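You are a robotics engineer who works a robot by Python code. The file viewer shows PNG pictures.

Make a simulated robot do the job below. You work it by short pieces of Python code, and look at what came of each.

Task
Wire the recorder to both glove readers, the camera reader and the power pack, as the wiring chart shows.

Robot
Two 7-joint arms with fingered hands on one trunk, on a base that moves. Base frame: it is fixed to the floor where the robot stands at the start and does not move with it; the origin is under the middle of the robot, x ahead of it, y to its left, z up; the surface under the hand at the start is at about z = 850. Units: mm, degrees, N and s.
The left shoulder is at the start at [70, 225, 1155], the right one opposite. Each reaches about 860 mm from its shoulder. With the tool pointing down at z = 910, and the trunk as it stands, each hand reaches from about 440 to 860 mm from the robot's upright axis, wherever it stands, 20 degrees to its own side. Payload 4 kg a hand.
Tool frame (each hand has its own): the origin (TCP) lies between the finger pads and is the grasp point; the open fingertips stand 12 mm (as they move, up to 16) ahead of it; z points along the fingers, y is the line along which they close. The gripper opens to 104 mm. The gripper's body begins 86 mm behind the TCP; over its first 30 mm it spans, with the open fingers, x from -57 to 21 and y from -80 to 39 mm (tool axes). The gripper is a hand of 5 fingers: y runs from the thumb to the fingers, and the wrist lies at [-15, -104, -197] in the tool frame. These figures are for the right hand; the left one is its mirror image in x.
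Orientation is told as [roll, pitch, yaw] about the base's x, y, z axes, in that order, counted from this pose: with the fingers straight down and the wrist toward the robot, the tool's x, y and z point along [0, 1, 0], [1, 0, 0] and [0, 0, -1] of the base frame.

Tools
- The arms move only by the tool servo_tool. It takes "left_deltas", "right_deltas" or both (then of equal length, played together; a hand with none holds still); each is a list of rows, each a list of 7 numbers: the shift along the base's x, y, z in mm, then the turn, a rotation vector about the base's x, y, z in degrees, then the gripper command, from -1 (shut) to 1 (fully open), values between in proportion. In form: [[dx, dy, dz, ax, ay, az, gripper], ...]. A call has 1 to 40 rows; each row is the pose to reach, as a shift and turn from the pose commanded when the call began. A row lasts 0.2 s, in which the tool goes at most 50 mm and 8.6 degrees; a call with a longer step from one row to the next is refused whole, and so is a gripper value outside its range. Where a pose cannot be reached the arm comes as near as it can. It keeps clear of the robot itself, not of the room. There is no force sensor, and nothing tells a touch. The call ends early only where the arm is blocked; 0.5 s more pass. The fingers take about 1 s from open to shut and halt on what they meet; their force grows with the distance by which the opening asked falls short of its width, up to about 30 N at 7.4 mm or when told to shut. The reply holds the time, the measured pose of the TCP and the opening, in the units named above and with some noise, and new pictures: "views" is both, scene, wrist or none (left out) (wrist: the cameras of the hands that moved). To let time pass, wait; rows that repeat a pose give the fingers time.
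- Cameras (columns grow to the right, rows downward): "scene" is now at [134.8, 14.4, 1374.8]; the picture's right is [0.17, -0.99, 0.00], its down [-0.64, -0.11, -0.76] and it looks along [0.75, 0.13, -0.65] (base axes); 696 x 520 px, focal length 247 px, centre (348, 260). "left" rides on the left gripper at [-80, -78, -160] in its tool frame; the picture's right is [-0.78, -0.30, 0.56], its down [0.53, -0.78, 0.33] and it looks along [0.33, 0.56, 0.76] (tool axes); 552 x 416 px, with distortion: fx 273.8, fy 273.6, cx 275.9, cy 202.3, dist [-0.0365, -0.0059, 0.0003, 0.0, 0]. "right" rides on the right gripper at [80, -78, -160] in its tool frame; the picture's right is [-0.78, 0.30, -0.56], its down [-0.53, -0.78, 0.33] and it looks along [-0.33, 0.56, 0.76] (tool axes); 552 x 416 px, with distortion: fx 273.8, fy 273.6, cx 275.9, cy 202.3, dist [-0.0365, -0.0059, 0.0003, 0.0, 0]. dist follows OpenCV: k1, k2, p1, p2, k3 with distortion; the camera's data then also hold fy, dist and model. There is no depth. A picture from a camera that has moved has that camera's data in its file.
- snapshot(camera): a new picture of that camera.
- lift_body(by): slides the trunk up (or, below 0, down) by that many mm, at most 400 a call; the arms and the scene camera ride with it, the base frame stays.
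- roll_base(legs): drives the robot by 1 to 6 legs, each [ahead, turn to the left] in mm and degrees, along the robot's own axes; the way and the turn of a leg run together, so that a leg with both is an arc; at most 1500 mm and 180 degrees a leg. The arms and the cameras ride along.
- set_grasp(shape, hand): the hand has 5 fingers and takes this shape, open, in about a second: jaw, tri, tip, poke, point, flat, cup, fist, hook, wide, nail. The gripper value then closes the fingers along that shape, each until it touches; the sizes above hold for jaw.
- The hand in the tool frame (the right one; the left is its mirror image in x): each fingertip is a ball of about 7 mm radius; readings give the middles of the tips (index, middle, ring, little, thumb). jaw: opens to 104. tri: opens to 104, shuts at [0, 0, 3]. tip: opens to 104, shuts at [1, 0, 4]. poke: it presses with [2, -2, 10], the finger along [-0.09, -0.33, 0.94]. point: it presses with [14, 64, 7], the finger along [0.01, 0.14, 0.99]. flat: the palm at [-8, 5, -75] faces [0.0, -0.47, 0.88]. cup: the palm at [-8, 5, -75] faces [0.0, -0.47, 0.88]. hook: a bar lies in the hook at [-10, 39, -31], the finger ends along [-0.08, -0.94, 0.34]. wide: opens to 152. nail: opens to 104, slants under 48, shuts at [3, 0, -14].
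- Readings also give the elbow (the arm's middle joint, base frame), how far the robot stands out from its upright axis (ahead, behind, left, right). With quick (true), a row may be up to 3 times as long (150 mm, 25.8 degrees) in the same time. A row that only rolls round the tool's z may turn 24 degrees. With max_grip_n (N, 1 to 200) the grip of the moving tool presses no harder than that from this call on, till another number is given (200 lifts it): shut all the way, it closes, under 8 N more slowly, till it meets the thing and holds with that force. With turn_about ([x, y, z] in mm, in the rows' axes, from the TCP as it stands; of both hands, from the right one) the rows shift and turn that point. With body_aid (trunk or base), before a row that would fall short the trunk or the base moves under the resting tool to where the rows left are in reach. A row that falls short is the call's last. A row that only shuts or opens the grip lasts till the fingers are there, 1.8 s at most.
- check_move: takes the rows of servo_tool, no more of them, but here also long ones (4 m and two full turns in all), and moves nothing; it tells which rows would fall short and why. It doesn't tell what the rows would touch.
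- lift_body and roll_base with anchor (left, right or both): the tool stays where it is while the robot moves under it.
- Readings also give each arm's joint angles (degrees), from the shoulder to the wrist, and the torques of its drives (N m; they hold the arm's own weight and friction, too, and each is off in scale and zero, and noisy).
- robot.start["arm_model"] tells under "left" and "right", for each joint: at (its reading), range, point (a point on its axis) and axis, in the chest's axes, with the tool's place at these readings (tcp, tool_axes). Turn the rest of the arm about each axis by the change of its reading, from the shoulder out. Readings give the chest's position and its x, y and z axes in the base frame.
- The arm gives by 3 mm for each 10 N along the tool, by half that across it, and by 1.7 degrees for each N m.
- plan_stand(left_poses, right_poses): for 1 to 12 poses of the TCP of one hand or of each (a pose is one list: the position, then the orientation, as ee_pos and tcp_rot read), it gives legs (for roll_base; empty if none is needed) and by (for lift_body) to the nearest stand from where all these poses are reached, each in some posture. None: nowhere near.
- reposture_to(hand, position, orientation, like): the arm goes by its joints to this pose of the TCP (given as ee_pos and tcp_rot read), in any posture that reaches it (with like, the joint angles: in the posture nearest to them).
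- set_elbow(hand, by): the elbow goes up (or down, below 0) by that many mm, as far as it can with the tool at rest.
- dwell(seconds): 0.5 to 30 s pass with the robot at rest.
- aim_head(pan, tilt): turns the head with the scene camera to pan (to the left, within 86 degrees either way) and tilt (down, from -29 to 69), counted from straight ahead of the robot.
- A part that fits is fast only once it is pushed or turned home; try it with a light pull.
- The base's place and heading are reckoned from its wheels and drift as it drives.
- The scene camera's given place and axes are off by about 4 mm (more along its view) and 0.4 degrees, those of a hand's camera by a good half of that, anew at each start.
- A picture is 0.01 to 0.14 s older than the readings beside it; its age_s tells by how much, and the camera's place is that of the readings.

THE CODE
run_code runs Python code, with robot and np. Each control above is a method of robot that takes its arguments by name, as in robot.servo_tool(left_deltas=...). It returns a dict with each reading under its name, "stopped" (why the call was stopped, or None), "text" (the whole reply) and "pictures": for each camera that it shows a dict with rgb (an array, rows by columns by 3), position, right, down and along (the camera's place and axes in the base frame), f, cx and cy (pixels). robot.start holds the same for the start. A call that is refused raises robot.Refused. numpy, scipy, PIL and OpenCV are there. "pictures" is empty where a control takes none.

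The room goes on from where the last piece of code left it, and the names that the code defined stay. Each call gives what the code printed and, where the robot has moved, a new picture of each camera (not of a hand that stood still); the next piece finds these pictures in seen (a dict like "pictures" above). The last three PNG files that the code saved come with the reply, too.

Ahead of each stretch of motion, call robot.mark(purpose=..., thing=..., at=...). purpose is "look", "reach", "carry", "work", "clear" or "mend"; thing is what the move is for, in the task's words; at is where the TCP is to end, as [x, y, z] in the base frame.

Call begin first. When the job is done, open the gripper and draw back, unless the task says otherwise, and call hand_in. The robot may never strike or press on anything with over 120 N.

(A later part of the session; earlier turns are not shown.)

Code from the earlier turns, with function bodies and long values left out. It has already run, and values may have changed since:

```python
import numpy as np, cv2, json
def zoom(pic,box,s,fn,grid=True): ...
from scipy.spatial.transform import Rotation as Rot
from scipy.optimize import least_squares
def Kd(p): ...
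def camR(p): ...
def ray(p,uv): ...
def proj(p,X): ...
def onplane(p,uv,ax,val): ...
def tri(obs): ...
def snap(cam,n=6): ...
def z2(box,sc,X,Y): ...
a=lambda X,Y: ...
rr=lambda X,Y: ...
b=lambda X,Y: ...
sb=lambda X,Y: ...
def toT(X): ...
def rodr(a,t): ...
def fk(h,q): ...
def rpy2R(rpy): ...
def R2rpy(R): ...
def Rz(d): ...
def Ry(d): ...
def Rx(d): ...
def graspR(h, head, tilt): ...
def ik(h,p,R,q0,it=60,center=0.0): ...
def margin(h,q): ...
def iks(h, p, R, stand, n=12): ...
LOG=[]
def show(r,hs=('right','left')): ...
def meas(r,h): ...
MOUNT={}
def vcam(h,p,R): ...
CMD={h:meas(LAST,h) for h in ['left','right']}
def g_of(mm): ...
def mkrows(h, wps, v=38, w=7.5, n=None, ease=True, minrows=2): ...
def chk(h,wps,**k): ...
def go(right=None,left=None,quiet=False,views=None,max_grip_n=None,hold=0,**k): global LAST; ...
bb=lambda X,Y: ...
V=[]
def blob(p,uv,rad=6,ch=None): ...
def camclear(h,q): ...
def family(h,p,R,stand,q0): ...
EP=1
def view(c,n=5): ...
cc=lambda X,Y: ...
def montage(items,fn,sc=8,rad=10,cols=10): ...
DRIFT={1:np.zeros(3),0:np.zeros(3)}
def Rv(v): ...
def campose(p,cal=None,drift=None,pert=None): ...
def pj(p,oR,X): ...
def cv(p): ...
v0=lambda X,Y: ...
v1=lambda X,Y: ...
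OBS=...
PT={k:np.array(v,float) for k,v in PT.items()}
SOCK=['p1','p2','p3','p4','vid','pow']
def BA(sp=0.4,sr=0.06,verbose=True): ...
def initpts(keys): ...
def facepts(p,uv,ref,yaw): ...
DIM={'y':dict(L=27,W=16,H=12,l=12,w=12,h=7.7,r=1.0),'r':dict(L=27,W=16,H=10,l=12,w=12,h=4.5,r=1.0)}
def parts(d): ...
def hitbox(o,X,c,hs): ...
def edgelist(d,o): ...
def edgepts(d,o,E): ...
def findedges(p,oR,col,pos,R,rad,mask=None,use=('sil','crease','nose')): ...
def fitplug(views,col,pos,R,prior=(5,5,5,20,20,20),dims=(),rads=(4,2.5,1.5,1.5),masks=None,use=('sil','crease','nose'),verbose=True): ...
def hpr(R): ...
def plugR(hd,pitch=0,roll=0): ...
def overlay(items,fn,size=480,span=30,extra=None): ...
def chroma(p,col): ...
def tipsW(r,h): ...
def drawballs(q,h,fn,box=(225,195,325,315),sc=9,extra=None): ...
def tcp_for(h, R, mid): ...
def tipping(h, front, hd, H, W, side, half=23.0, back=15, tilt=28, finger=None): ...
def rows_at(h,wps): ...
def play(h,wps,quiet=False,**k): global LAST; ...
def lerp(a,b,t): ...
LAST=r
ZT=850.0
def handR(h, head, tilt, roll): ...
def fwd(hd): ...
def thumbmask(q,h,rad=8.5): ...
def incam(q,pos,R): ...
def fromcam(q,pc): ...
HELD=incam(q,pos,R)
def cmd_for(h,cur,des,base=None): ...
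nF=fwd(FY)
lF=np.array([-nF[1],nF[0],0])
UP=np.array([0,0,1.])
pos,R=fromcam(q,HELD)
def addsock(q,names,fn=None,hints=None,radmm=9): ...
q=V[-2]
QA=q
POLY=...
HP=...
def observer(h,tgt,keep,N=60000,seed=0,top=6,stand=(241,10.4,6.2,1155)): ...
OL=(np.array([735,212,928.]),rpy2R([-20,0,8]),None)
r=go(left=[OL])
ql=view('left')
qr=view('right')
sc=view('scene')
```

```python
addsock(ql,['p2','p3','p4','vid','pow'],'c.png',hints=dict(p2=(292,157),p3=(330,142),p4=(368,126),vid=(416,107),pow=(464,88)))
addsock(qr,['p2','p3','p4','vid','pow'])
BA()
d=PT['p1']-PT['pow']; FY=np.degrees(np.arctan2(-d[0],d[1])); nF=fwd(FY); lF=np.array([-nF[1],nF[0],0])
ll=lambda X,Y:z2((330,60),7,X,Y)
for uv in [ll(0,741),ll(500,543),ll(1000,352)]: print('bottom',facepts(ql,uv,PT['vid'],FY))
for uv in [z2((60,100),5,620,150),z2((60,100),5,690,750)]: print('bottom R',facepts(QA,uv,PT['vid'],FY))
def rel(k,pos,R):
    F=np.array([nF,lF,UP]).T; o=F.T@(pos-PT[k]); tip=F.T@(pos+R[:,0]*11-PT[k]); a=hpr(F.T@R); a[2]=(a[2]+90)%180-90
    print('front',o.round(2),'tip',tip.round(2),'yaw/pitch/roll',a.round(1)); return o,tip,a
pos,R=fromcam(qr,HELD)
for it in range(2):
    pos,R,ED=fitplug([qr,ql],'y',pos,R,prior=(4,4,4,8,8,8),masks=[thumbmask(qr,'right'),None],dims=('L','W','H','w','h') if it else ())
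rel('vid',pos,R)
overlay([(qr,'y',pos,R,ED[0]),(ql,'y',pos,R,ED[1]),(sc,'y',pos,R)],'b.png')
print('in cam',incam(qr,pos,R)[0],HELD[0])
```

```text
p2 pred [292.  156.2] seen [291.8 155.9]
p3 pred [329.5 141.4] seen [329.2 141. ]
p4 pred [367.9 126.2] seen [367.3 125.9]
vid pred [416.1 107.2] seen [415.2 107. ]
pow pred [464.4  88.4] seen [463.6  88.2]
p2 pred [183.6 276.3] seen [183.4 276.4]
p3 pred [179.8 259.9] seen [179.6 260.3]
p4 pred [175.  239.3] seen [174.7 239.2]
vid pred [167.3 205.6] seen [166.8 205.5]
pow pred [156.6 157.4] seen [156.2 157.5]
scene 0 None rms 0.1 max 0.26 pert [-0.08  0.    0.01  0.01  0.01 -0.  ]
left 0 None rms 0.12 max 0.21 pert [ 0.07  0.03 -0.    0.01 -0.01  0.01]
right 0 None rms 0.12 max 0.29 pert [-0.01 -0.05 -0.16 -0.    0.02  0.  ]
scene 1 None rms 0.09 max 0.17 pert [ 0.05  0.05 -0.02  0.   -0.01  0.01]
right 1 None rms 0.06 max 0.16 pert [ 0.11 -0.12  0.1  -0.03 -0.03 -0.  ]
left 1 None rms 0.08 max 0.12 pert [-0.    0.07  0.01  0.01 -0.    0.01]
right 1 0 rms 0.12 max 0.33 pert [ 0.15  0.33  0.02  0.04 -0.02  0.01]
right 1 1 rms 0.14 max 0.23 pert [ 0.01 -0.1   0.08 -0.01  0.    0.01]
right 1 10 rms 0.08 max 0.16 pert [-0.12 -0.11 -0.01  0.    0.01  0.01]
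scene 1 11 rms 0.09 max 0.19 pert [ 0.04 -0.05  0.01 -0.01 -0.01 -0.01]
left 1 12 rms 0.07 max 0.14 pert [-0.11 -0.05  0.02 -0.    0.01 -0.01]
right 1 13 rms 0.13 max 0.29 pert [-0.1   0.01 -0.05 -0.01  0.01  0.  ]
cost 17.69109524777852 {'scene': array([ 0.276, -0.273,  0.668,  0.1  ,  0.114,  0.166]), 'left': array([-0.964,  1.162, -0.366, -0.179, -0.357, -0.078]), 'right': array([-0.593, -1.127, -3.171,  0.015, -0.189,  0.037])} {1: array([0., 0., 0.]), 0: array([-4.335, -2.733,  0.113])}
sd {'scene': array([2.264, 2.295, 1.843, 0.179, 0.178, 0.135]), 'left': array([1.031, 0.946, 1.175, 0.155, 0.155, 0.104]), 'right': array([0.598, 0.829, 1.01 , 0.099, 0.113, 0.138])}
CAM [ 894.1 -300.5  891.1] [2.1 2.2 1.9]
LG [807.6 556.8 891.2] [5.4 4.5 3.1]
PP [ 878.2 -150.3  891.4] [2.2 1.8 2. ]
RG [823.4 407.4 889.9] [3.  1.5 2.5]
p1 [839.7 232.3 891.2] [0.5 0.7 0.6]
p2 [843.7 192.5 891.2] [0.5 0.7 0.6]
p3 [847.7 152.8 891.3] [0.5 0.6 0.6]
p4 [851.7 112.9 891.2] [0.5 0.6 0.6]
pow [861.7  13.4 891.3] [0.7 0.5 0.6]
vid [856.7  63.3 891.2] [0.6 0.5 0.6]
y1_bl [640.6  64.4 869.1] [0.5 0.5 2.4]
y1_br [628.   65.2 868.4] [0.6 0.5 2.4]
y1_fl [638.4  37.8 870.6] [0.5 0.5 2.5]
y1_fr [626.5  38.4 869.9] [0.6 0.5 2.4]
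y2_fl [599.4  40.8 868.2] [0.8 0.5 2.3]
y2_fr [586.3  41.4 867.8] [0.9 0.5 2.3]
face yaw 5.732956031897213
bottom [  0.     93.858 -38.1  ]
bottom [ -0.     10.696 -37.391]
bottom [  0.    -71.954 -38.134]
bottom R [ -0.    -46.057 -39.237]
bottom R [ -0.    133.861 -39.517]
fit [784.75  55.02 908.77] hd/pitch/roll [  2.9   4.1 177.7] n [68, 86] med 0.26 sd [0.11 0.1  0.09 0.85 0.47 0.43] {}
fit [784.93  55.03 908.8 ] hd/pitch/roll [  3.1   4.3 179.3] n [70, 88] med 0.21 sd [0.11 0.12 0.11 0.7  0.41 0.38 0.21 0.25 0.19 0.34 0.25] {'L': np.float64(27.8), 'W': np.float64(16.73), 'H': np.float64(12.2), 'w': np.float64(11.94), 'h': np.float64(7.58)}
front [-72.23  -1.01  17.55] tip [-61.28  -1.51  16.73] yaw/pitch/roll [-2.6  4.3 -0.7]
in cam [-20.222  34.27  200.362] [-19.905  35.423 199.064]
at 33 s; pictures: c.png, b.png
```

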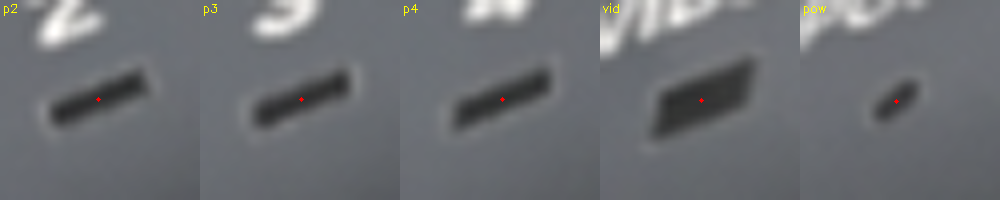

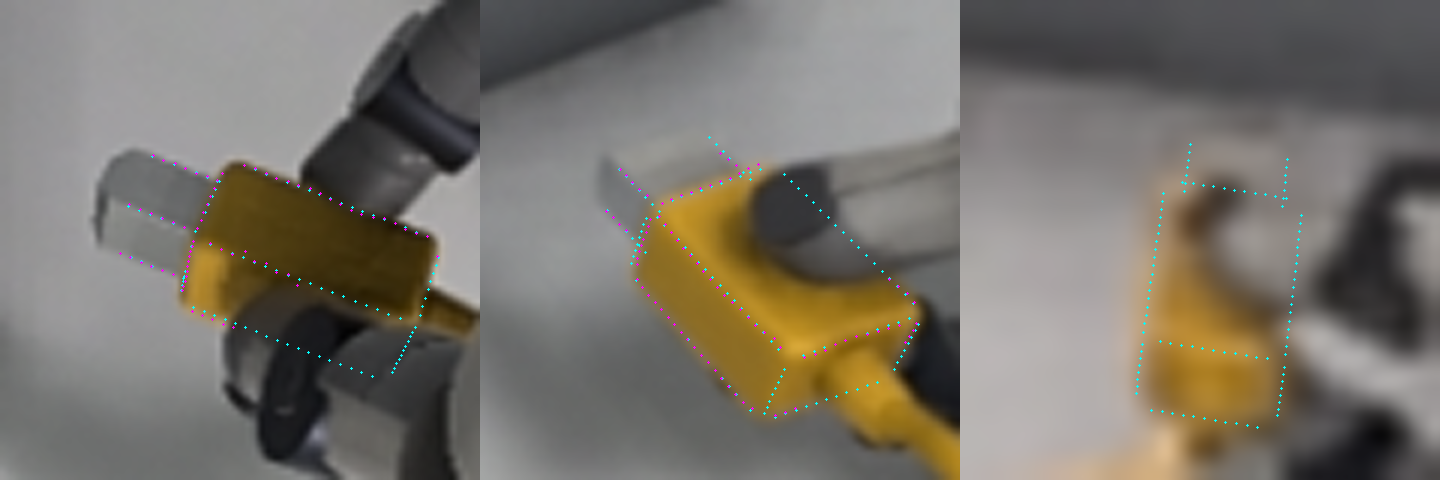

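```python
DIM['y']=dict(L=27.6,W=16.5,H=12.2,l=12,w=12,h=7.6,r=1.0); ZT=851.5
cur=(pos,R)
P4=cmd_for('right',cur,(PT['vid']-nF*20,plugR(FY,0.5,180)))
robot.mark(purpose='carry',thing='yellow lead, plug to the recorder VIDEO socket',at=P4[0].tolist())
HELD=incam(qr,pos,R)
r=go(right=[P4+(None,)],v=20,max_grip_n=20); show(r,['right'])
def single(c):
    p=robot.snapshot(camera=c)['pictures'][c]; q=dict(p); q['rgbf']=p['rgb'].astype(np.float32); q['cam']=c; q['ep']=EP; q['rd']={k:v for k,v in LAST.items() if k!='pictures'}; return q
for i in range(5):
    q=single('right'); ps,Rr=fromcam(q,HELD)
    ps,Rr,_=fitplug([q],'y',ps,Rr,prior=(1,1,1,3,3,3),masks=[thumbmask(q,'right')],verbose=False); print(q['position'],end=' '); rel('vid',ps,Rr)
qr=view('right'); ql=view('left')
pos,R=fromcam(qr,HELD)
pos,R,ED=fitplug([qr,ql],'y',pos,R,prior=(4,4,4,8,8,8),masks=[thumbmask(qr,'right'),None]); rel('vid',pos,R)
def sockpts(k,w,h): return np.array([PT[k]+lF*a*w/2+UP*b*h/2 for a in(-1,1) for b in(-1,1)])
overlay([(qr,'y',pos,R,ED[0]),(ql,'y',pos,R,ED[1])],'b.png',size=700,span=36,extra=sockpts('vid',12.8,8.4))
```

```text
right t 34.0 pos [817.1  52.8 891.3] err [-1.  -0.2  0.5] [-0.37  0.12 -0.4 ] gap 10.0 q [  91   39 -117  102 -106   17    8] elb [ 624 -369 1151]
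t 34.0 stopped None base [238.4, 7.4, 6.3] chest [241.9, 10.8, 1156.9]
right [817.1, 52.8, 891.3] [33.7, 83.1, -76.5] gap 10.0 q [90.7, 39.1, -116.9, 102.5, -105.9, 17.0, 7.5] elb [623.7, -369.1, 1150.7] 
   tips [[0.7, 10.9, 3.2], [-7.9, -1.5, -58.4], [-25.3, -3.9, -65.1], [-37.5, -5.4, -70.8], [2.1, -12.6, 3.5]] tq [16.46, 1.09, 7.03, 1.67, -0.08, -0.95, -0.2]
[ 835.7 -113.9  989.8] front [-22.4    0.22   0.46] tip [-11.41   0.47   0.09] yaw/pitch/roll [1.3 1.9 1.9]
[ 835.7 -113.9  989.8] front [-22.4    0.1    0.49] tip [-11.41   0.36   0.11] yaw/pitch/roll [1.3 2.  1.4]
[ 835.7 -113.9  989.8] front [-22.41   0.1    0.48] tip [-11.42   0.41   0.1 ] yaw/pitch/roll [1.6 2.  1.5]
[ 835.7 -113.9  989.8] front [-22.38   0.1    0.47] tip [-11.39   0.35   0.11] yaw/pitch/roll [1.3 1.9 1.3]
[ 835.7 -113.9  989.8] front [-22.41   0.15   0.48] tip [-11.42   0.45   0.06] yaw/pitch/roll [1.6 2.2 1.6]
fit [834.55  60.71 891.97] hd/pitch/roll [   5.6    0.6 -178.9] n [65, 82] med 0.22 sd [0.11 0.13 0.1  0.79 0.41 0.43] {}
front [-22.3   -0.32   0.72] tip [-11.3   -0.36   0.61] yaw/pitch/roll [-0.2  0.6  1.1]
at 34 s; pictures: scene, right, b.png
```

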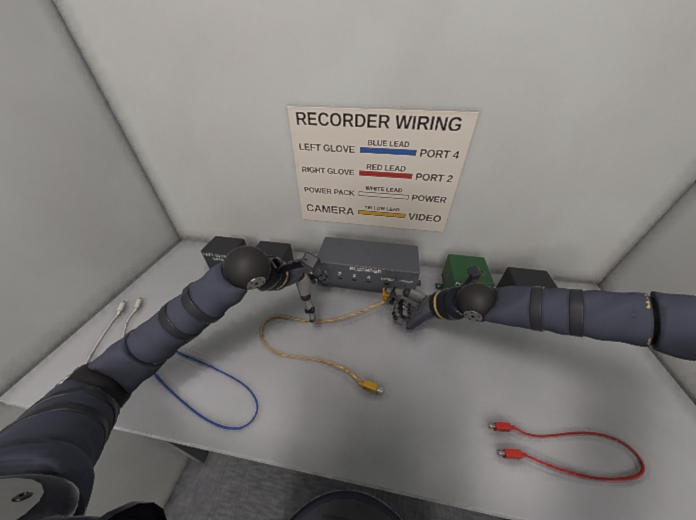

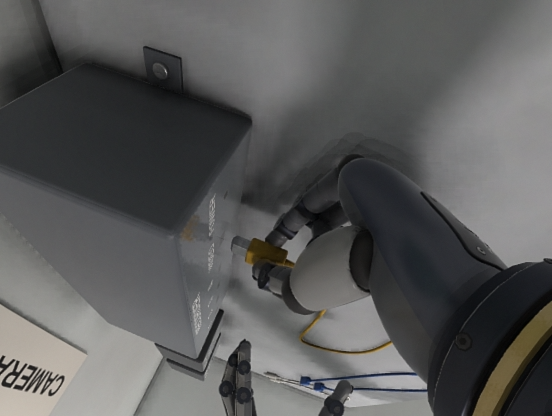

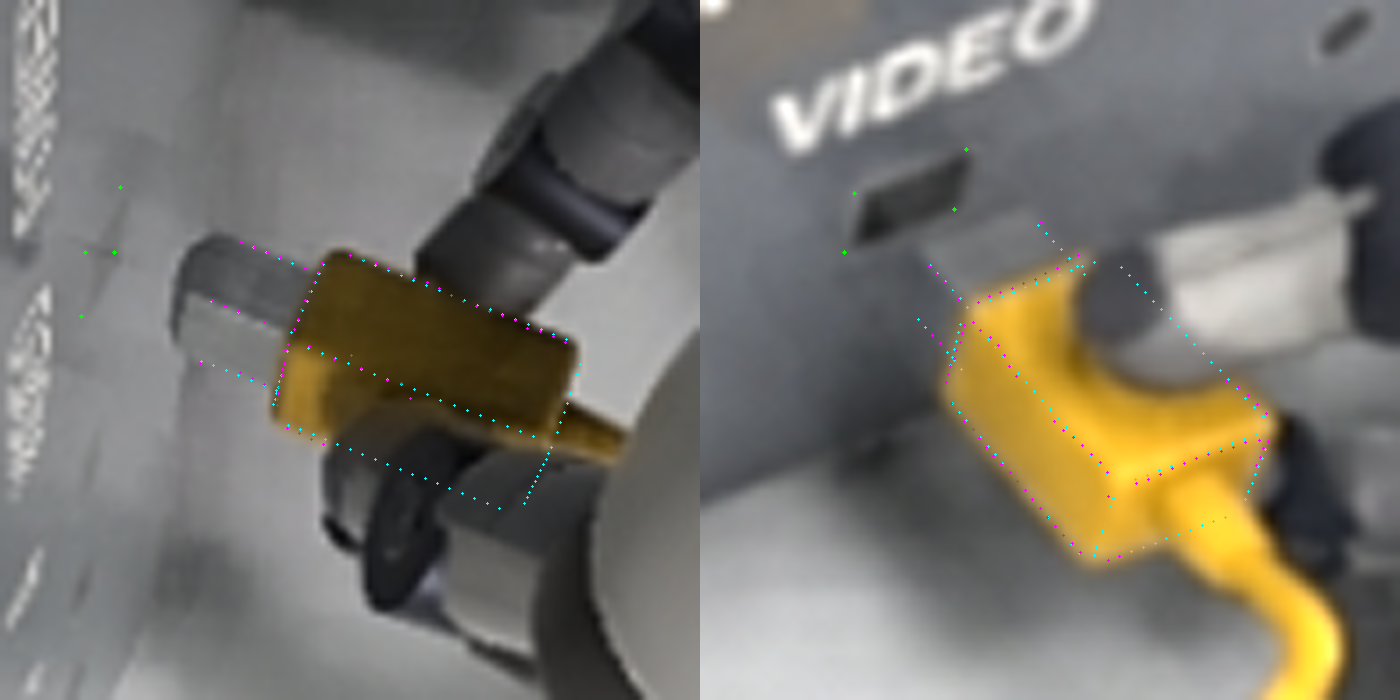

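```python
HELD=incam(qr,pos,R)
P5=cmd_for('right',(pos,R),(PT['vid']-nF*7.5,R))
robot.mark(purpose='work',thing='yellow plug into the recorder VIDEO socket',at=(P5[0]+nF*8).tolist())
p0=CMD['right'][0]; dl=P5[0]-p0; lat=dl-nF*(dl@nF)
r=play('right',[(p0+lat+nF*(dl@nF)*t,P5[1],None) for t in (.3,.6,.8,1)])
def stereo(h,k,col,other=True,fn='b.png',sock=(12.8,8.4)):
    global pos,R,qh,qo
    qh=view(h,4); vs=[qh]; ms=[thumbmask(qh,h)]
    if other: qo=view('left' if h=='right' else 'right',4); vs.append(qo); ms.append(None)
    p1,R1=fromcam(qh,HELD); print('rigid:',end=' '); rel(k,p1,R1)
    pos,R,ED=fitplug(vs,col,p1,R1,prior=(4,4,4,8,8,8) if other else (1.5,1.5,1.5,4,4,4),masks=ms); print('seen:',end=' '); o=rel(k,pos,R)
    overlay([(v,col,pos,R,e) for v,e in zip(vs,ED)],fn,size=600,span=36,extra=sockpts(k,*sock)); return o
stereo('right','vid','y')
```

```text
right t 35.3 pos [831.   53.7 891.3] err [-1.8 -1.1  1.2] [-0.29  0.23 -0.21] gap 10.7 q [  91   37 -118   99  -98   16    0] elb [ 626 -362 1153] tips [0.7, 10.9, 3.2] [-0.6, -11.9, 1.8] tq [18.14, 0.51, 7.89, -0.89, -0.05, -1.36, -0.12]
rigid: front [-8.15 -1.26 -0.9 ] tip [ 2.85 -1.29 -1.02] yaw/pitch/roll [-0.1  0.7  1. ]
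fit [847.02  62.02 890.39] hd/pitch/roll [  5.3  -4.8 178.2] n [73, 89] med 0.26 sd [0.11 0.13 0.1  0.84 0.45 0.43] {}
seen: front [-9.76 -0.26 -0.86] tip [ 1.2  -0.34  0.07] yaw/pitch/roll [-0.4 -4.8 -1.8]
at 35 s; pictures: scene, right, b.png
```

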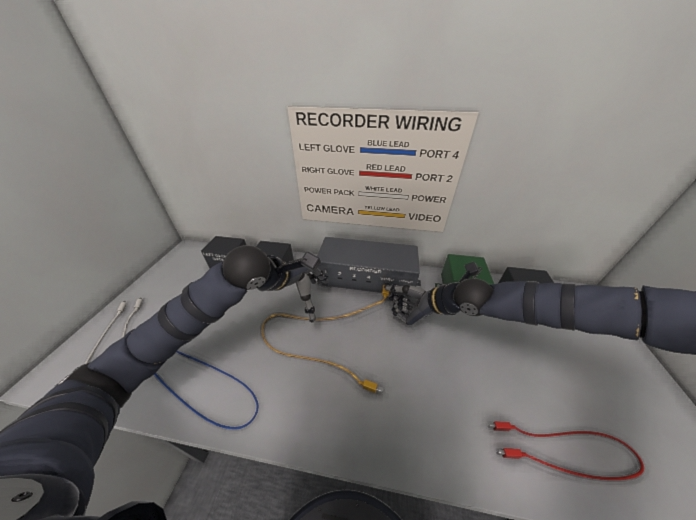

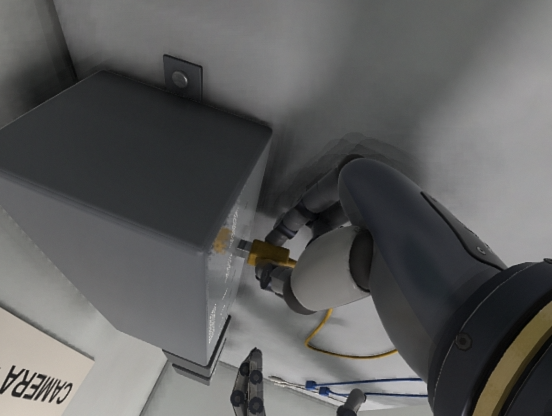

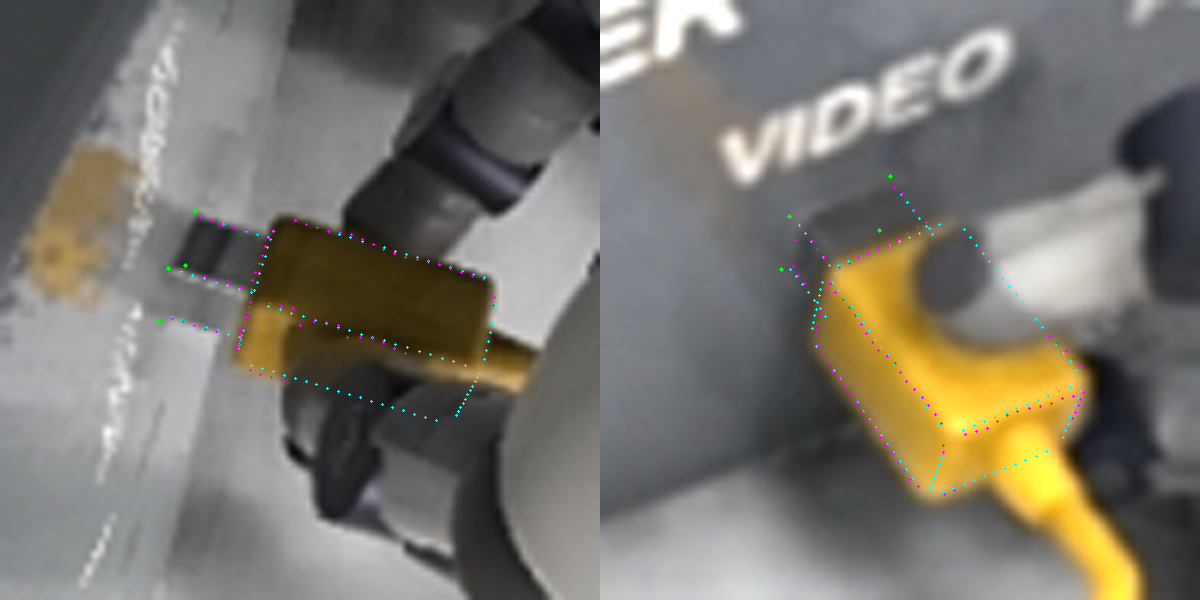

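```python
def level(h,k,pos,R,adv,gain=0.9,bias=(0,0,0)):
    # turn the hand about the nose so the plug lies along the socket's axis, and advance
    tip=pos+R[:,0]*11; a=hpr(R); Rd=plugR(FY+bias[0],bias[1],180*np.round(a[2]/180)+bias[2])
    D=Rot.from_rotvec(Rot.from_matrix(Rd@R.T).as_rotvec()*gain).as_matrix(); p0,Rc=CMD[h]
    return tip+D@(p0-tip)+nF*adv,D@Rc
P=level('right','vid',pos,R,4); print(P[0]-CMD['right'][0])
Pm=level('right','vid',pos,R,0.5)
r=play('right',[lerp(CMD['right'],Pm,.6),Pm+(None,),lerp(Pm,P,.5),P+(None,)])
stereo('right','vid','y')
```

```text
[4.02  0.208 1.805]
right t 36.6 pos [833.4  54.8 891. ] err [-3.4 -0.2 -0.9] [-0.12  0.39 -0.09] gap 9.4 q [  90   38 -115   96  -78   19  -17] elb [ 625 -362 1148] tips [2.1, 11.0, 4.2] [-1.2, -10.9, 2.0] tq [19.09, 1.55, 8.99, -1.66, -0.02, -1.9, -0.06]
rigid: front [-6.13 -1.23 -1.39] tip [ 4.82 -1.13 -2.38] yaw/pitch/roll [0.5 5.1 2.9]
fit [848.97  61.6  890.39] hd/pitch/roll [  7.1  -4.2 179.2] n [63, 84] med 0.24 sd [0.11 0.16 0.11 0.83 0.56 0.54] {}
seen: front [-7.86 -0.88 -0.86] tip [ 3.11 -0.62 -0.05] yaw/pitch/roll [ 1.3 -4.2 -0.8]
at 37 s; pictures: scene, right, b.png
```

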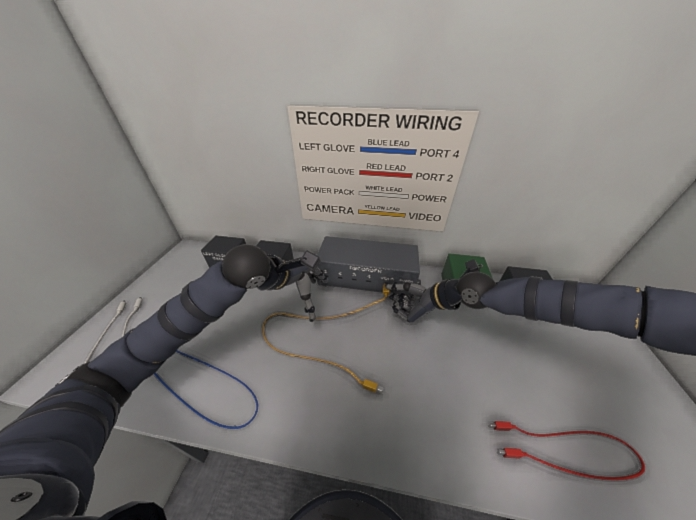

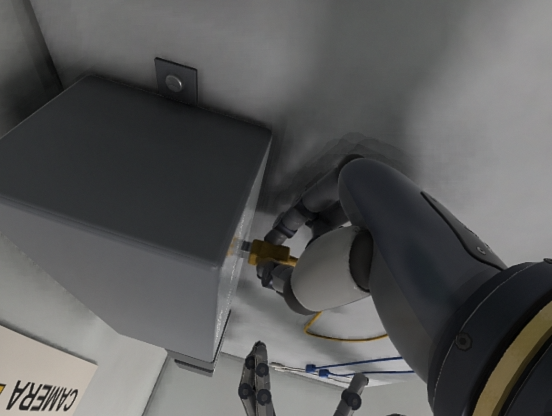

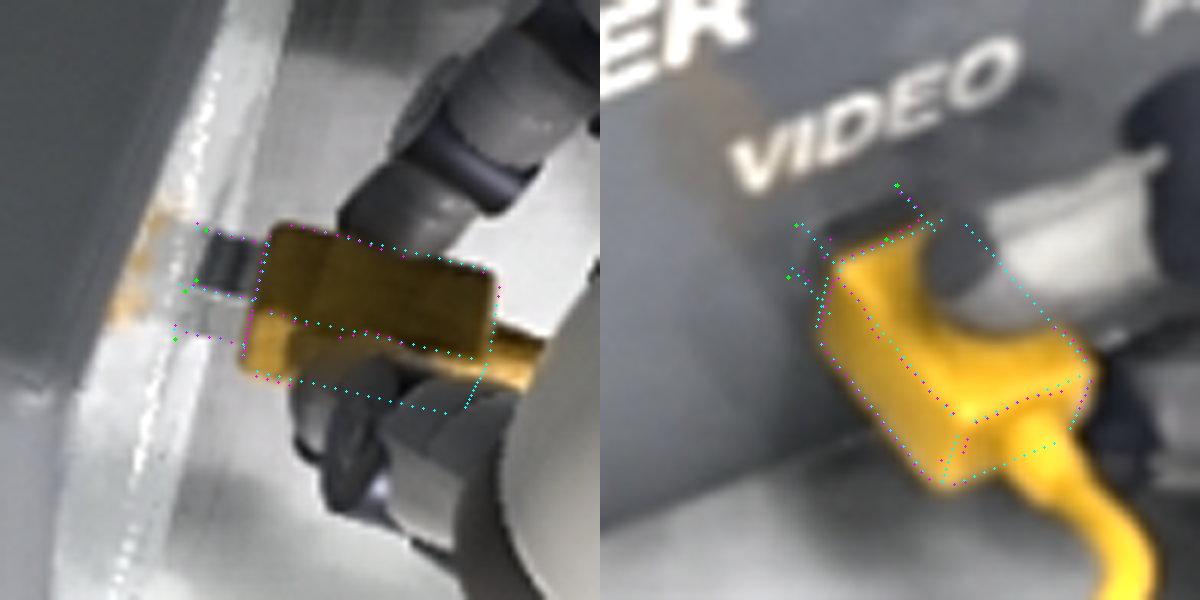

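```python
def force(h,r,r0):
    q=np.array(r[h+'_joint angles']); P,Q,pts,axs=fk(h,q); J=np.cross(axs,P-pts)/1000; C=np.array(r['chest axes']).T
    dt=np.array(r[h+'_joint torques'])-np.array(r0[h+'_joint torques']); w=1/np.array([1,1,.8,.8,.25,.2,.1])
    f=C@np.linalg.lstsq(J*w[:,None],dt*w,rcond=None)[0]; return np.array([f@nF,f@lF,f[2]]).round(1)
FREE=LOG[-3][1]
print(force('right',LOG[-2][1],FREE),force('right',LAST,FREE))
p0,Rc=CMD['right']; c=UP*1.8+lF*1.0
r=play('right',[(p0+c+nF*.5,Rc,None),(p0+c+nF*2.5,Rc,None),(p0+c+nF*4.5,Rc,None)])
print(force('right',LAST,FREE))
stereo('right','vid','y')
```

```text
[ 7.3  3.5 -1.6] [7.4 1.4 0.6]
right t 37.6 pos [836.4  53.6 891.8] err [-4.8 -2.9 -1.9] [-0.18  0.48  0.01] gap 9.4 q [  89   38 -114   95  -77   20  -18] elb [ 626 -362 1144] tips [2.1, 11.0, 4.2] [0.3, -11.4, 1.5] tq [20.62, 1.17, 10.11, -2.62, -0.06, -2.62, 0.01]
[11.1  3.4  1.2]
rigid: front [-2.3  -0.74  0.04] tip [ 8.65 -0.61 -0.96] yaw/pitch/roll [0.7 5.2 2.8]
fit [852.21  62.79 891.15] hd/pitch/roll [  7.9  -0.9 179.6] n [63, 76] med 0.27 sd [0.12 0.24 0.14 0.95 0.58 0.6 ] {}
seen: front [-4.52 -0.02 -0.1 ] tip [6.47 0.39 0.08] yaw/pitch/roll [ 2.1 -0.9 -0.4]
at 38 s; pictures: scene, b.png
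```

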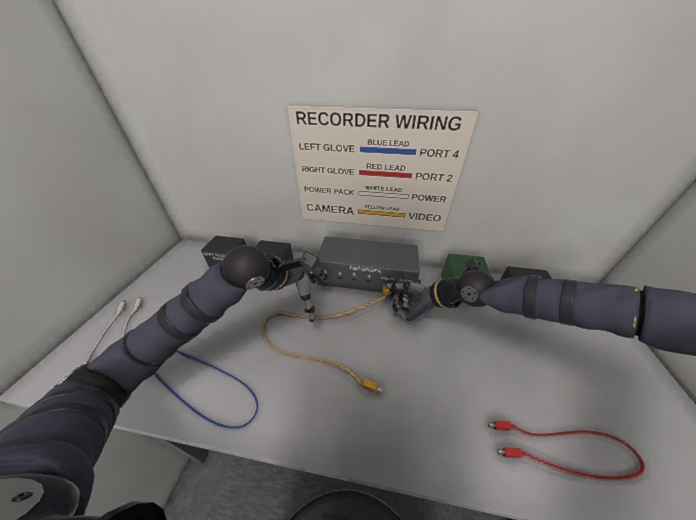

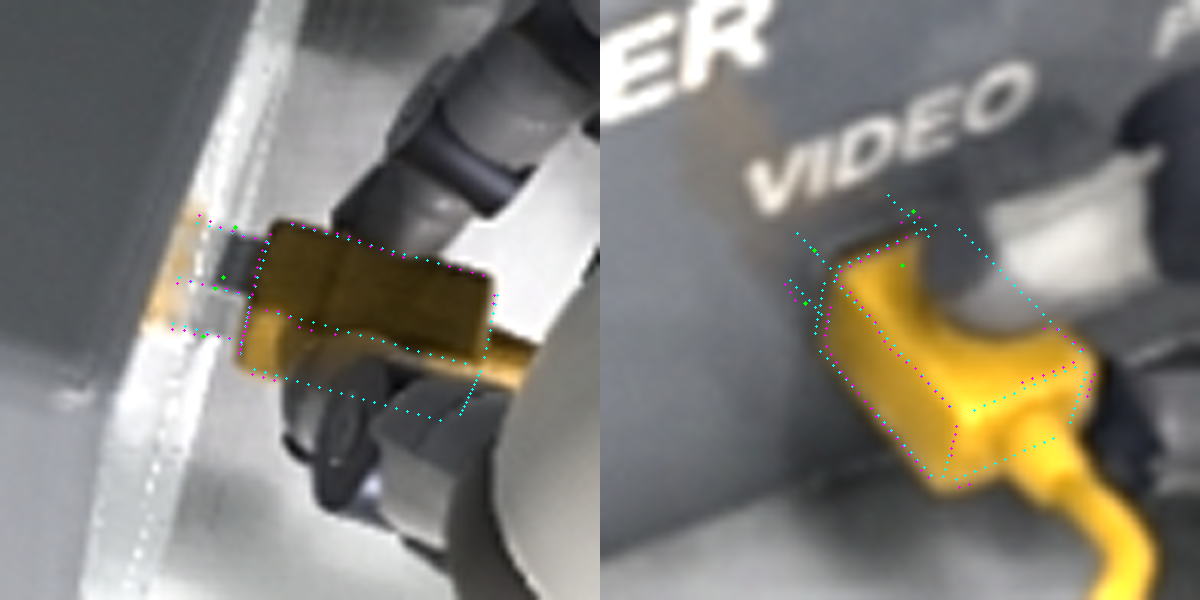

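```python
p0,Rc=CMD['right']
r=play('right',[(p0+nF*2.5+lF*.3,Rc,None),(p0+nF*5+lF*.5,Rc,None),(p0+nF*7+lF*.6,Rc,None)],max_grip_n=30)
print(force('right',LAST,FREE))
stereo('right','vid','y')
```

```text
right t 38.5 pos [842.5  55.4 893. ] err [-5.6 -2.4 -0.7] [-0.12  0.38  0.01] gap 8.9 q [  88   37 -112   94  -76   21  -20] elb [ 627 -361 1140] tips [1.1, 10.3, 4.1] [-0.3, -10.1, 2.8] tq [20.83, 0.88, 10.32, -3.46, -0.17, -2.88, 0.01]
[13.5  4.7  0.4]
rigid: front [ 2.8  -0.71  1.2 ] tip [13.75 -0.58  0.21] yaw/pitch/roll [0.7 5.1 2.9]
fit [858.65  62.96 891.48] hd/pitch/roll [ -1.1   6.8 179.5] n [35, 46] med 0.3 sd [0.18 0.21 0.21 1.05 0.89 0.71] {}
seen: front [ 1.91 -0.49  0.24] tip [12.75 -1.79 -1.07] yaw/pitch/roll [-6.9  6.8 -0.5]
at 38 s; pictures: scene, right, b.png
```

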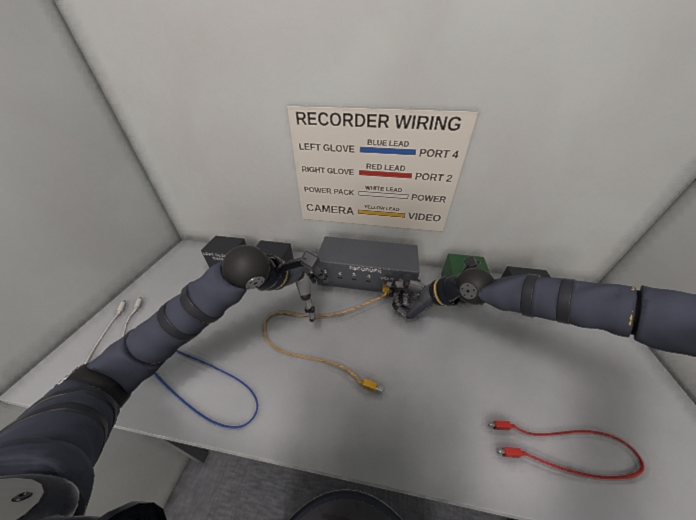

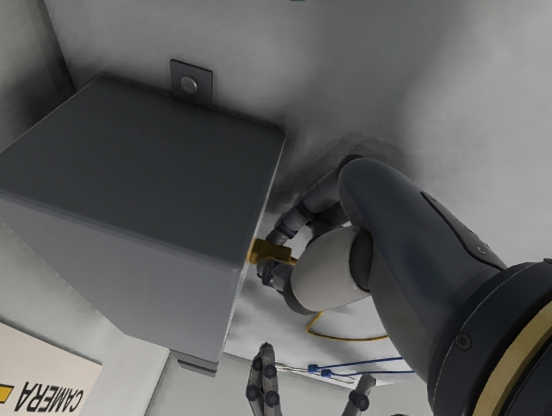

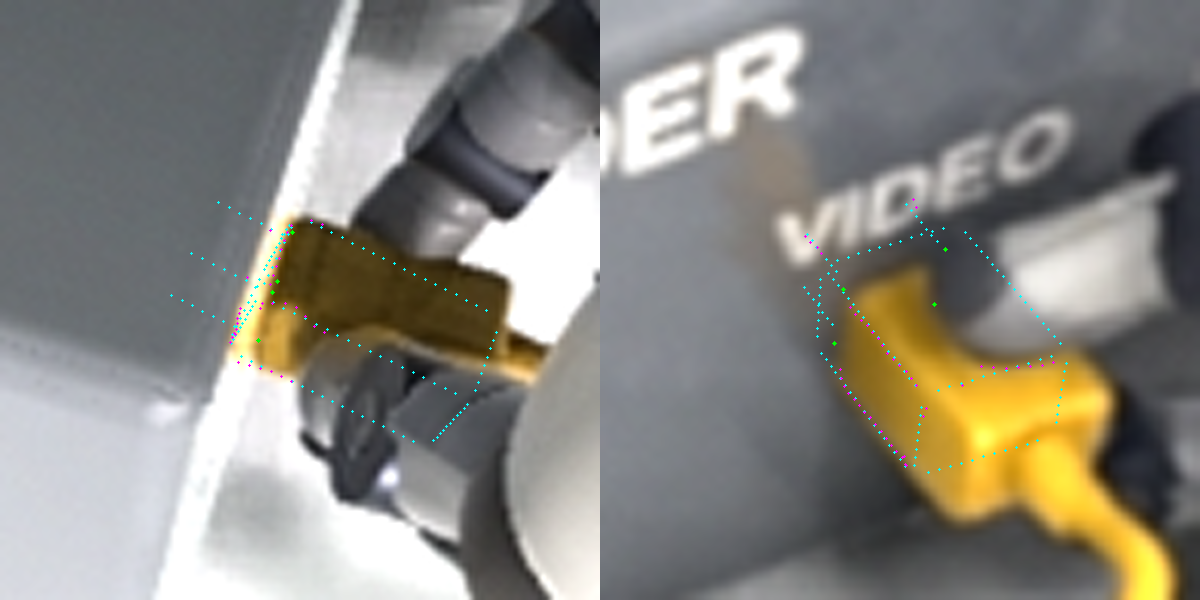

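```python
def seat(k,col,vs,ms,d0=-1.0,fn='b.png'):
    ps,Rr,ED=fitplug(vs,col,PT[k]+nF*d0,plugR(FY,0,180),prior=(3,.6,.6,2,2,2),masks=ms,rads=(2.5,1.5,1.5),use=('sil','crease'),verbose=False)
    o=rel(k,ps,Rr); overlay([(v,col,ps,Rr,e) for v,e in zip(vs,ED)],fn,size=600,span=30); return ps,Rr
pos,R=seat('vid','y',[qh,qo],[thumbmask(qh,'right'),None])
zoom(qh,(230,225,300,285),14,'a.png')
```

```text
front [-3.2   0.1   0.26] tip [7.8  0.12 0.47] yaw/pitch/roll [ 0.1 -1.1  0.1]
at 38 s; pictures: b.png, a.png
```

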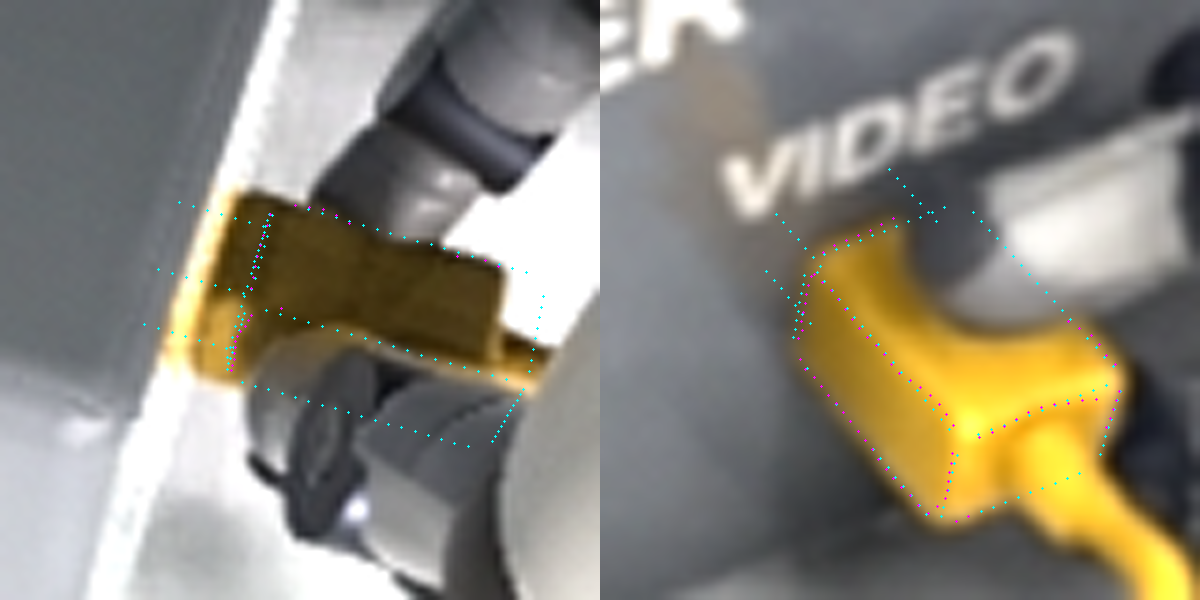

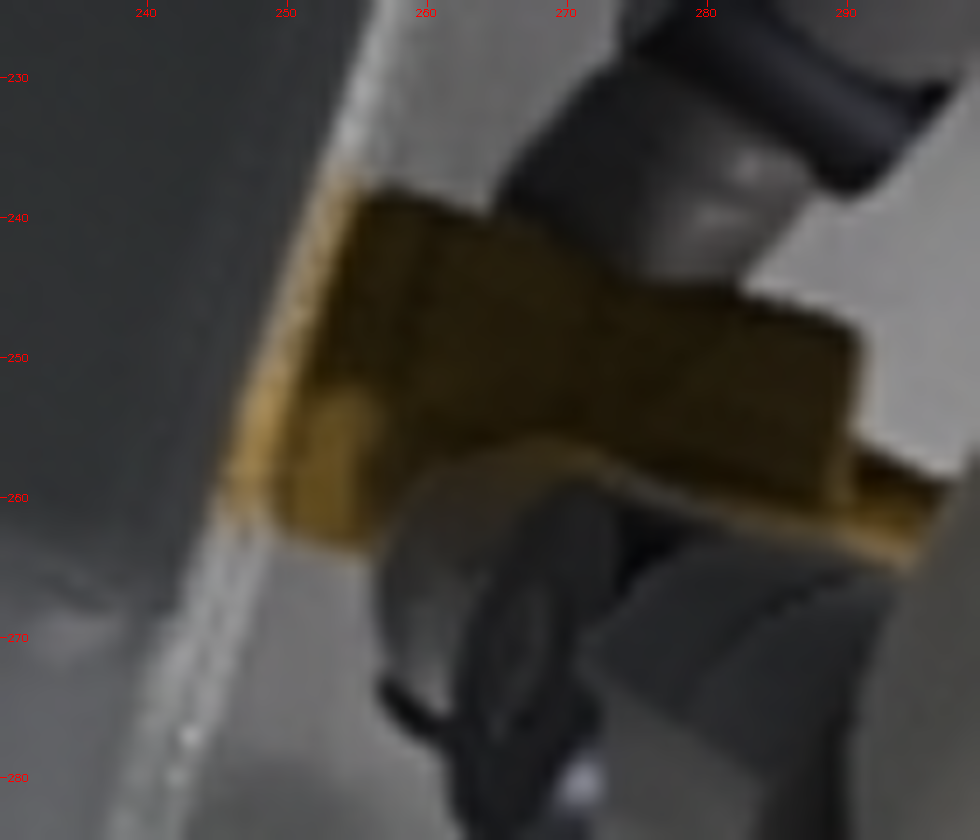

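```python
def register(q,names,sp=1.0,sr=0.12,radmm=9,verbose=True):
    q['pert']=np.zeros(6); oR=campose(q); ob=[]
    for k in names:
        u=pj(q,oR,PT[k])[0]; dep=(PT[k]-oR[0])@oR[1][:,2]
        rad=int(max(3,(radmm if k not in('pow','PP') else 5.5)*q['f']/dep+.5)); b=blob(q,blob(q,u,rad),rad); ob.append(b)
        if verbose: print(k,(b-u).round(2),end=' ')
    X=np.array([PT[k] for k in names]); ob=np.array(ob)
    f=lambda e:np.r_[((pj(q,campose(q,pert=e),X)-ob)/0.15).ravel(),e/np.r_[[sp]*3,[sr]*3]]
    sol=least_squares(f,np.zeros(6),loss='soft_l1'); q['pert']=sol.x
    if verbose: print('pert',sol.x.round(2))
print(qo['position'],ql['position'],V[12]['position'])
register(qo,['p2','p3','p4','pow'])
pos,R=seat('vid','y',[qo],[None],d0=-1)
register(ql,['p2','p3','p4','pow','vid'])
```

```text
[ 655.7  179.6 1102.5] [ 660.5  180.7 1101.2] [ 660.3  180.9 1101.4]
p2 [1.26 1.69] p3 [1.53 1.65] p4 [1.78 1.61] pow [-1.03  7.3 ] pert [-0.53  4.9   3.17 -1.06 -0.04  0.03]
front [-2.45  0.25  4.27] tip [8.55 0.18 4.35] yaw/pitch/roll [-0.4 -0.4 -1. ]
p2 [0.47 0.16] p3 [0.59 0.09] p4 [0.59 0.11] pow [ 0.84 -0.04] vid [0.37 0.46] pert [ 0.33  0.18 -0.02  0.04 -0.01  0.03]
at 38 s; pictures: b.png
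```

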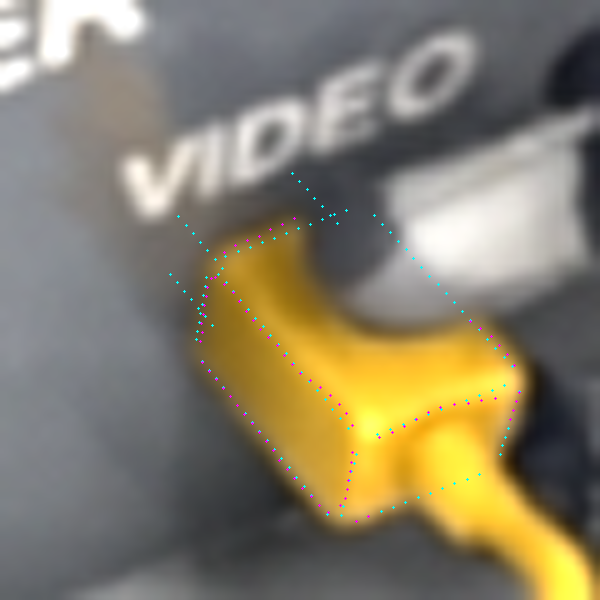

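```python
register(qo,['p2','p3','p4'])
pos,R=seat('vid','y',[qo],[None],d0=-1)
for l in LOG[-6:]:
    r=l[1]; print(r['time'],r['chest position'],np.round(np.array(r['chest axes'])[2],4),r['left_ee_pos'],r['left_joint angles'],r['robot x, y, heading'])
```

```text
p2 [1.26 1.69] p3 [1.53 1.65] p4 [1.78 1.61] pert [ 2.35  0.59  0.    0.02 -0.05  0.05]
front [-0.33  0.33 -0.  ] tip [10.67  0.24  0.11] yaw/pitch/roll [-0.5 -0.6 -0.2]
32.7 [241.1, 9.9, 1154.8] [0. 0. 1.] [734.5, 212.8, 925.3] [36.1, 42.4, -33.2, 123.6, 42.7, -83.5, 58.7] [238.4, 7.4, 6.3]
34.0 [241.9, 10.8, 1156.9] [0. 0. 1.] [734.6, 212.6, 925.1] [35.7, 42.4, -33.3, 123.5, 42.5, -83.2, 58.6] [238.4, 7.4, 6.3]
35.3 [239.8, 10.9, 1156.4] [-0.001 -0.     1.   ] [732.9, 213.1, 927.4] [35.7, 42.5, -33.3, 123.6, 42.5, -83.2, 58.7] [238.4, 7.4, 6.3]
36.6 [240.7, 9.1, 1155.0] [-0.001 -0.     1.   ] [732.8, 213.1, 927.5] [36.0, 42.4, -33.2, 123.6, 42.7, -83.5, 58.7] [238.4, 7.4, 6.3]
37.6 [238.9, 8.7, 1154.4] [-0.002 -0.     1.   ] [732.9, 213.6, 925.1] [35.6, 42.5, -32.9, 123.7, 42.7, -82.9, 58.7] [238.4, 7.4, 6.3]
38.5 [238.7, 9.3, 1154.3] [-0.002 -0.001  1.   ] [730.8, 211.6, 926.2] [35.7, 42.5, -33.0, 123.8, 42.7, -83.1, 58.7] [238.4, 7.4, 6.3]
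at 38 s; pictures: b.png
```

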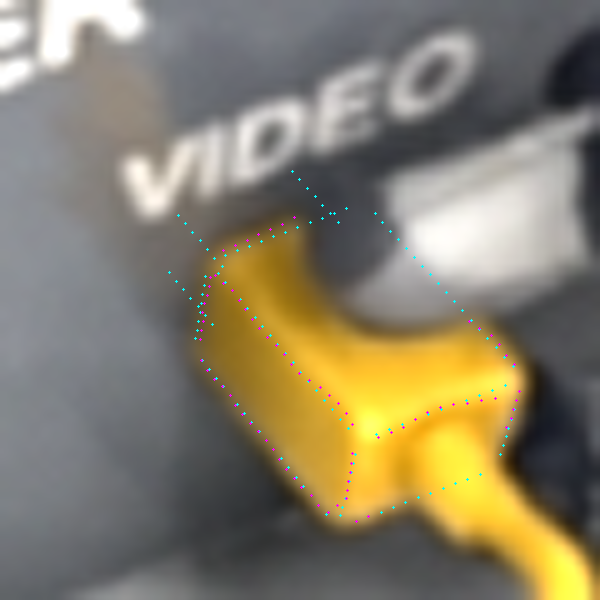

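```python
p0,Rc=CMD['right']
r=play('right',[(p0+nF*2,Rc,None),(p0+nF*2,Rc,None),(p0-nF*3-lF*.5,Rc,None),(p0-nF*8-lF*1.3-UP*.7,Rc,None),(p0-nF*10-lF*1.6-UP*1,Rc,None)])
print(force('right',LAST,FREE))
qh=view('right',4); qo=view('left',4); register(qo,['p2','p3','p4'])
pos,R=seat('vid','y',[qo],[None],d0=-1)
zoom(qh,(220,215,310,295),10,'a.png')
```

```text
right t 40.0 pos [839.4  54.9 892.2] err [ 1.1 -0.3 -0.5] [ 0.03  0.23 -0.28] gap 9.6 q [  89   38 -114   95  -78   20  -18] elb [ 626 -364 1145] tips [1.1, 10.3, 4.1] [-0.3, -11.3, 2.4] tq [16.72, 0.64, 7.41, 2.58, 0.29, -0.79, -0.3]
[-3.4 -0.9  1.9]
p2 [1.51 0.12] p3 [1.74 0.03] p4 [ 1.97 -0.03] pert [ 1.01  1.15 -0.44  0.05 -0.02  0.05]
front [0.12 0.08 0.08] tip [11.11 -0.06  0.39] yaw/pitch/roll [-0.7 -1.6 -0.6]
at 40 s; pictures: scene, b.png, a.png
```

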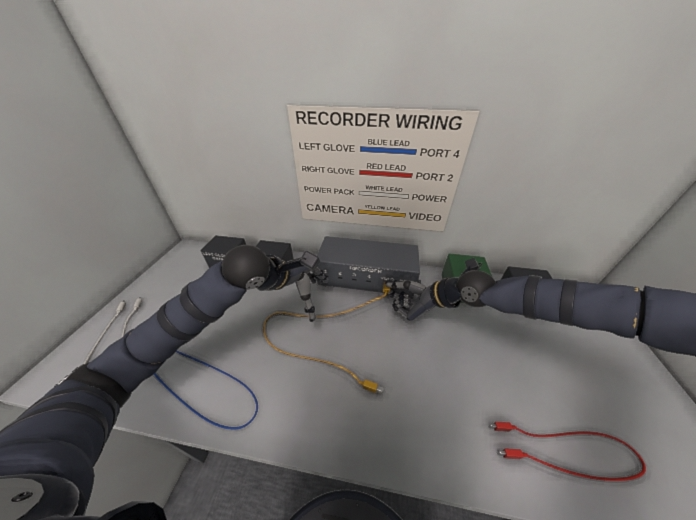

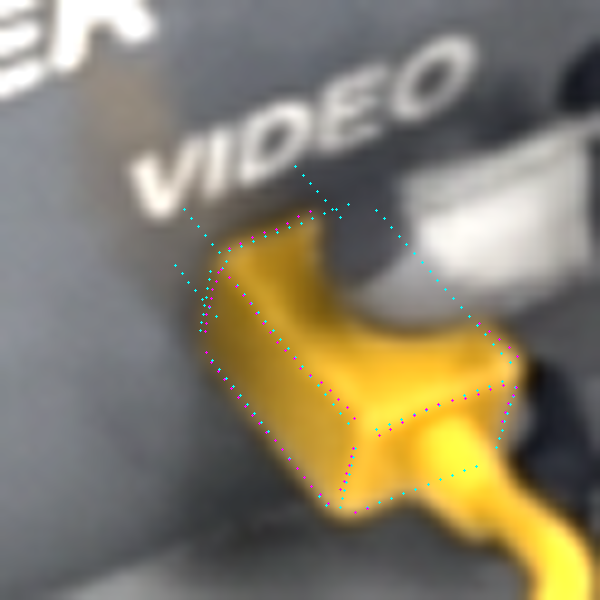

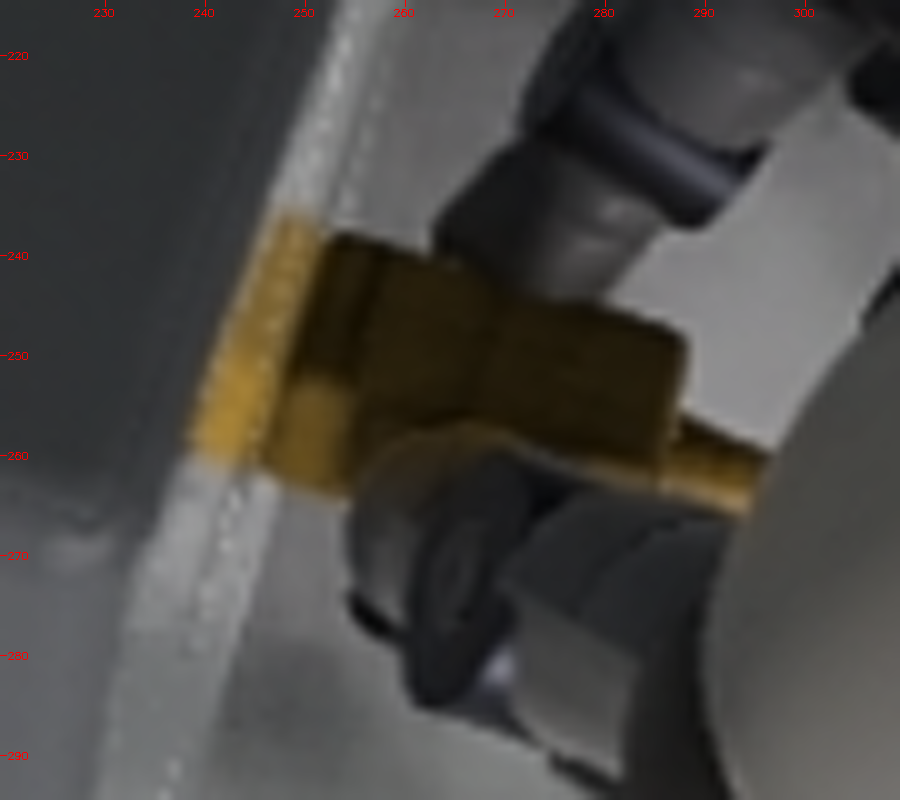

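```python
p0,Rc=CMD['right']
C1=(p0+nF*1.5+UP*1.5,Rc,g_of(30))
C2=(p0-nF*14-lF*28+UP*6,Rc,g_of(32))
C3=(p0-nF*75-lF*45+UP*55,handR('right',-10,28,55),g_of(32))
robot.mark(purpose='clear',thing='yellow plug in the recorder VIDEO socket',at=C3[0].tolist())
r=play('right',[C1])
OL2=(CMD['left'][0]+lF*135+UP*12,CMD['left'][1],None)
r=go(right=[C2,C3],left=[OL2],v=25)
EP=2; DRIFT[2]=np.array([1.0,1.0,0.0])
qr=view('right'); ql=view('left'); sc=view('scene')
zoom(sc,(330,260,430,410),8,'a.png')
```

```text
right t 40.7 pos [840.   55.5 894.3] err [0.2 0.2 0.1] [ 0.03  0.23 -0.18] gap 16.1 q [  89   38 -114   95  -78   20  -18] elb [ 626 -364 1145] tips [0.6, 14.8, 4.2] [-0.6, -14.9, 2.2] tq [18.01, -0.22, 7.14, 1.78, 0.09, -1.07, -0.17]
right t 43.9 pos [770.1   4.3 948.1] err [2.  1.4 0.4] [0.12 0.1  0.06] gap 31.1 q [ 112   32 -119  121 -111   58   42] elb [ 623 -338 1250]
left t 43.9 pos [721.3 346.5 939.5] err [-0.2  0.2 -0.5] [-0.01  0.1  -0.  ] gap 103.7 q [ 25  62 -18 118  63 -70  44] elb [ 340  538 1020]
at 44 s; pictures: scene, right, left, a.png
```

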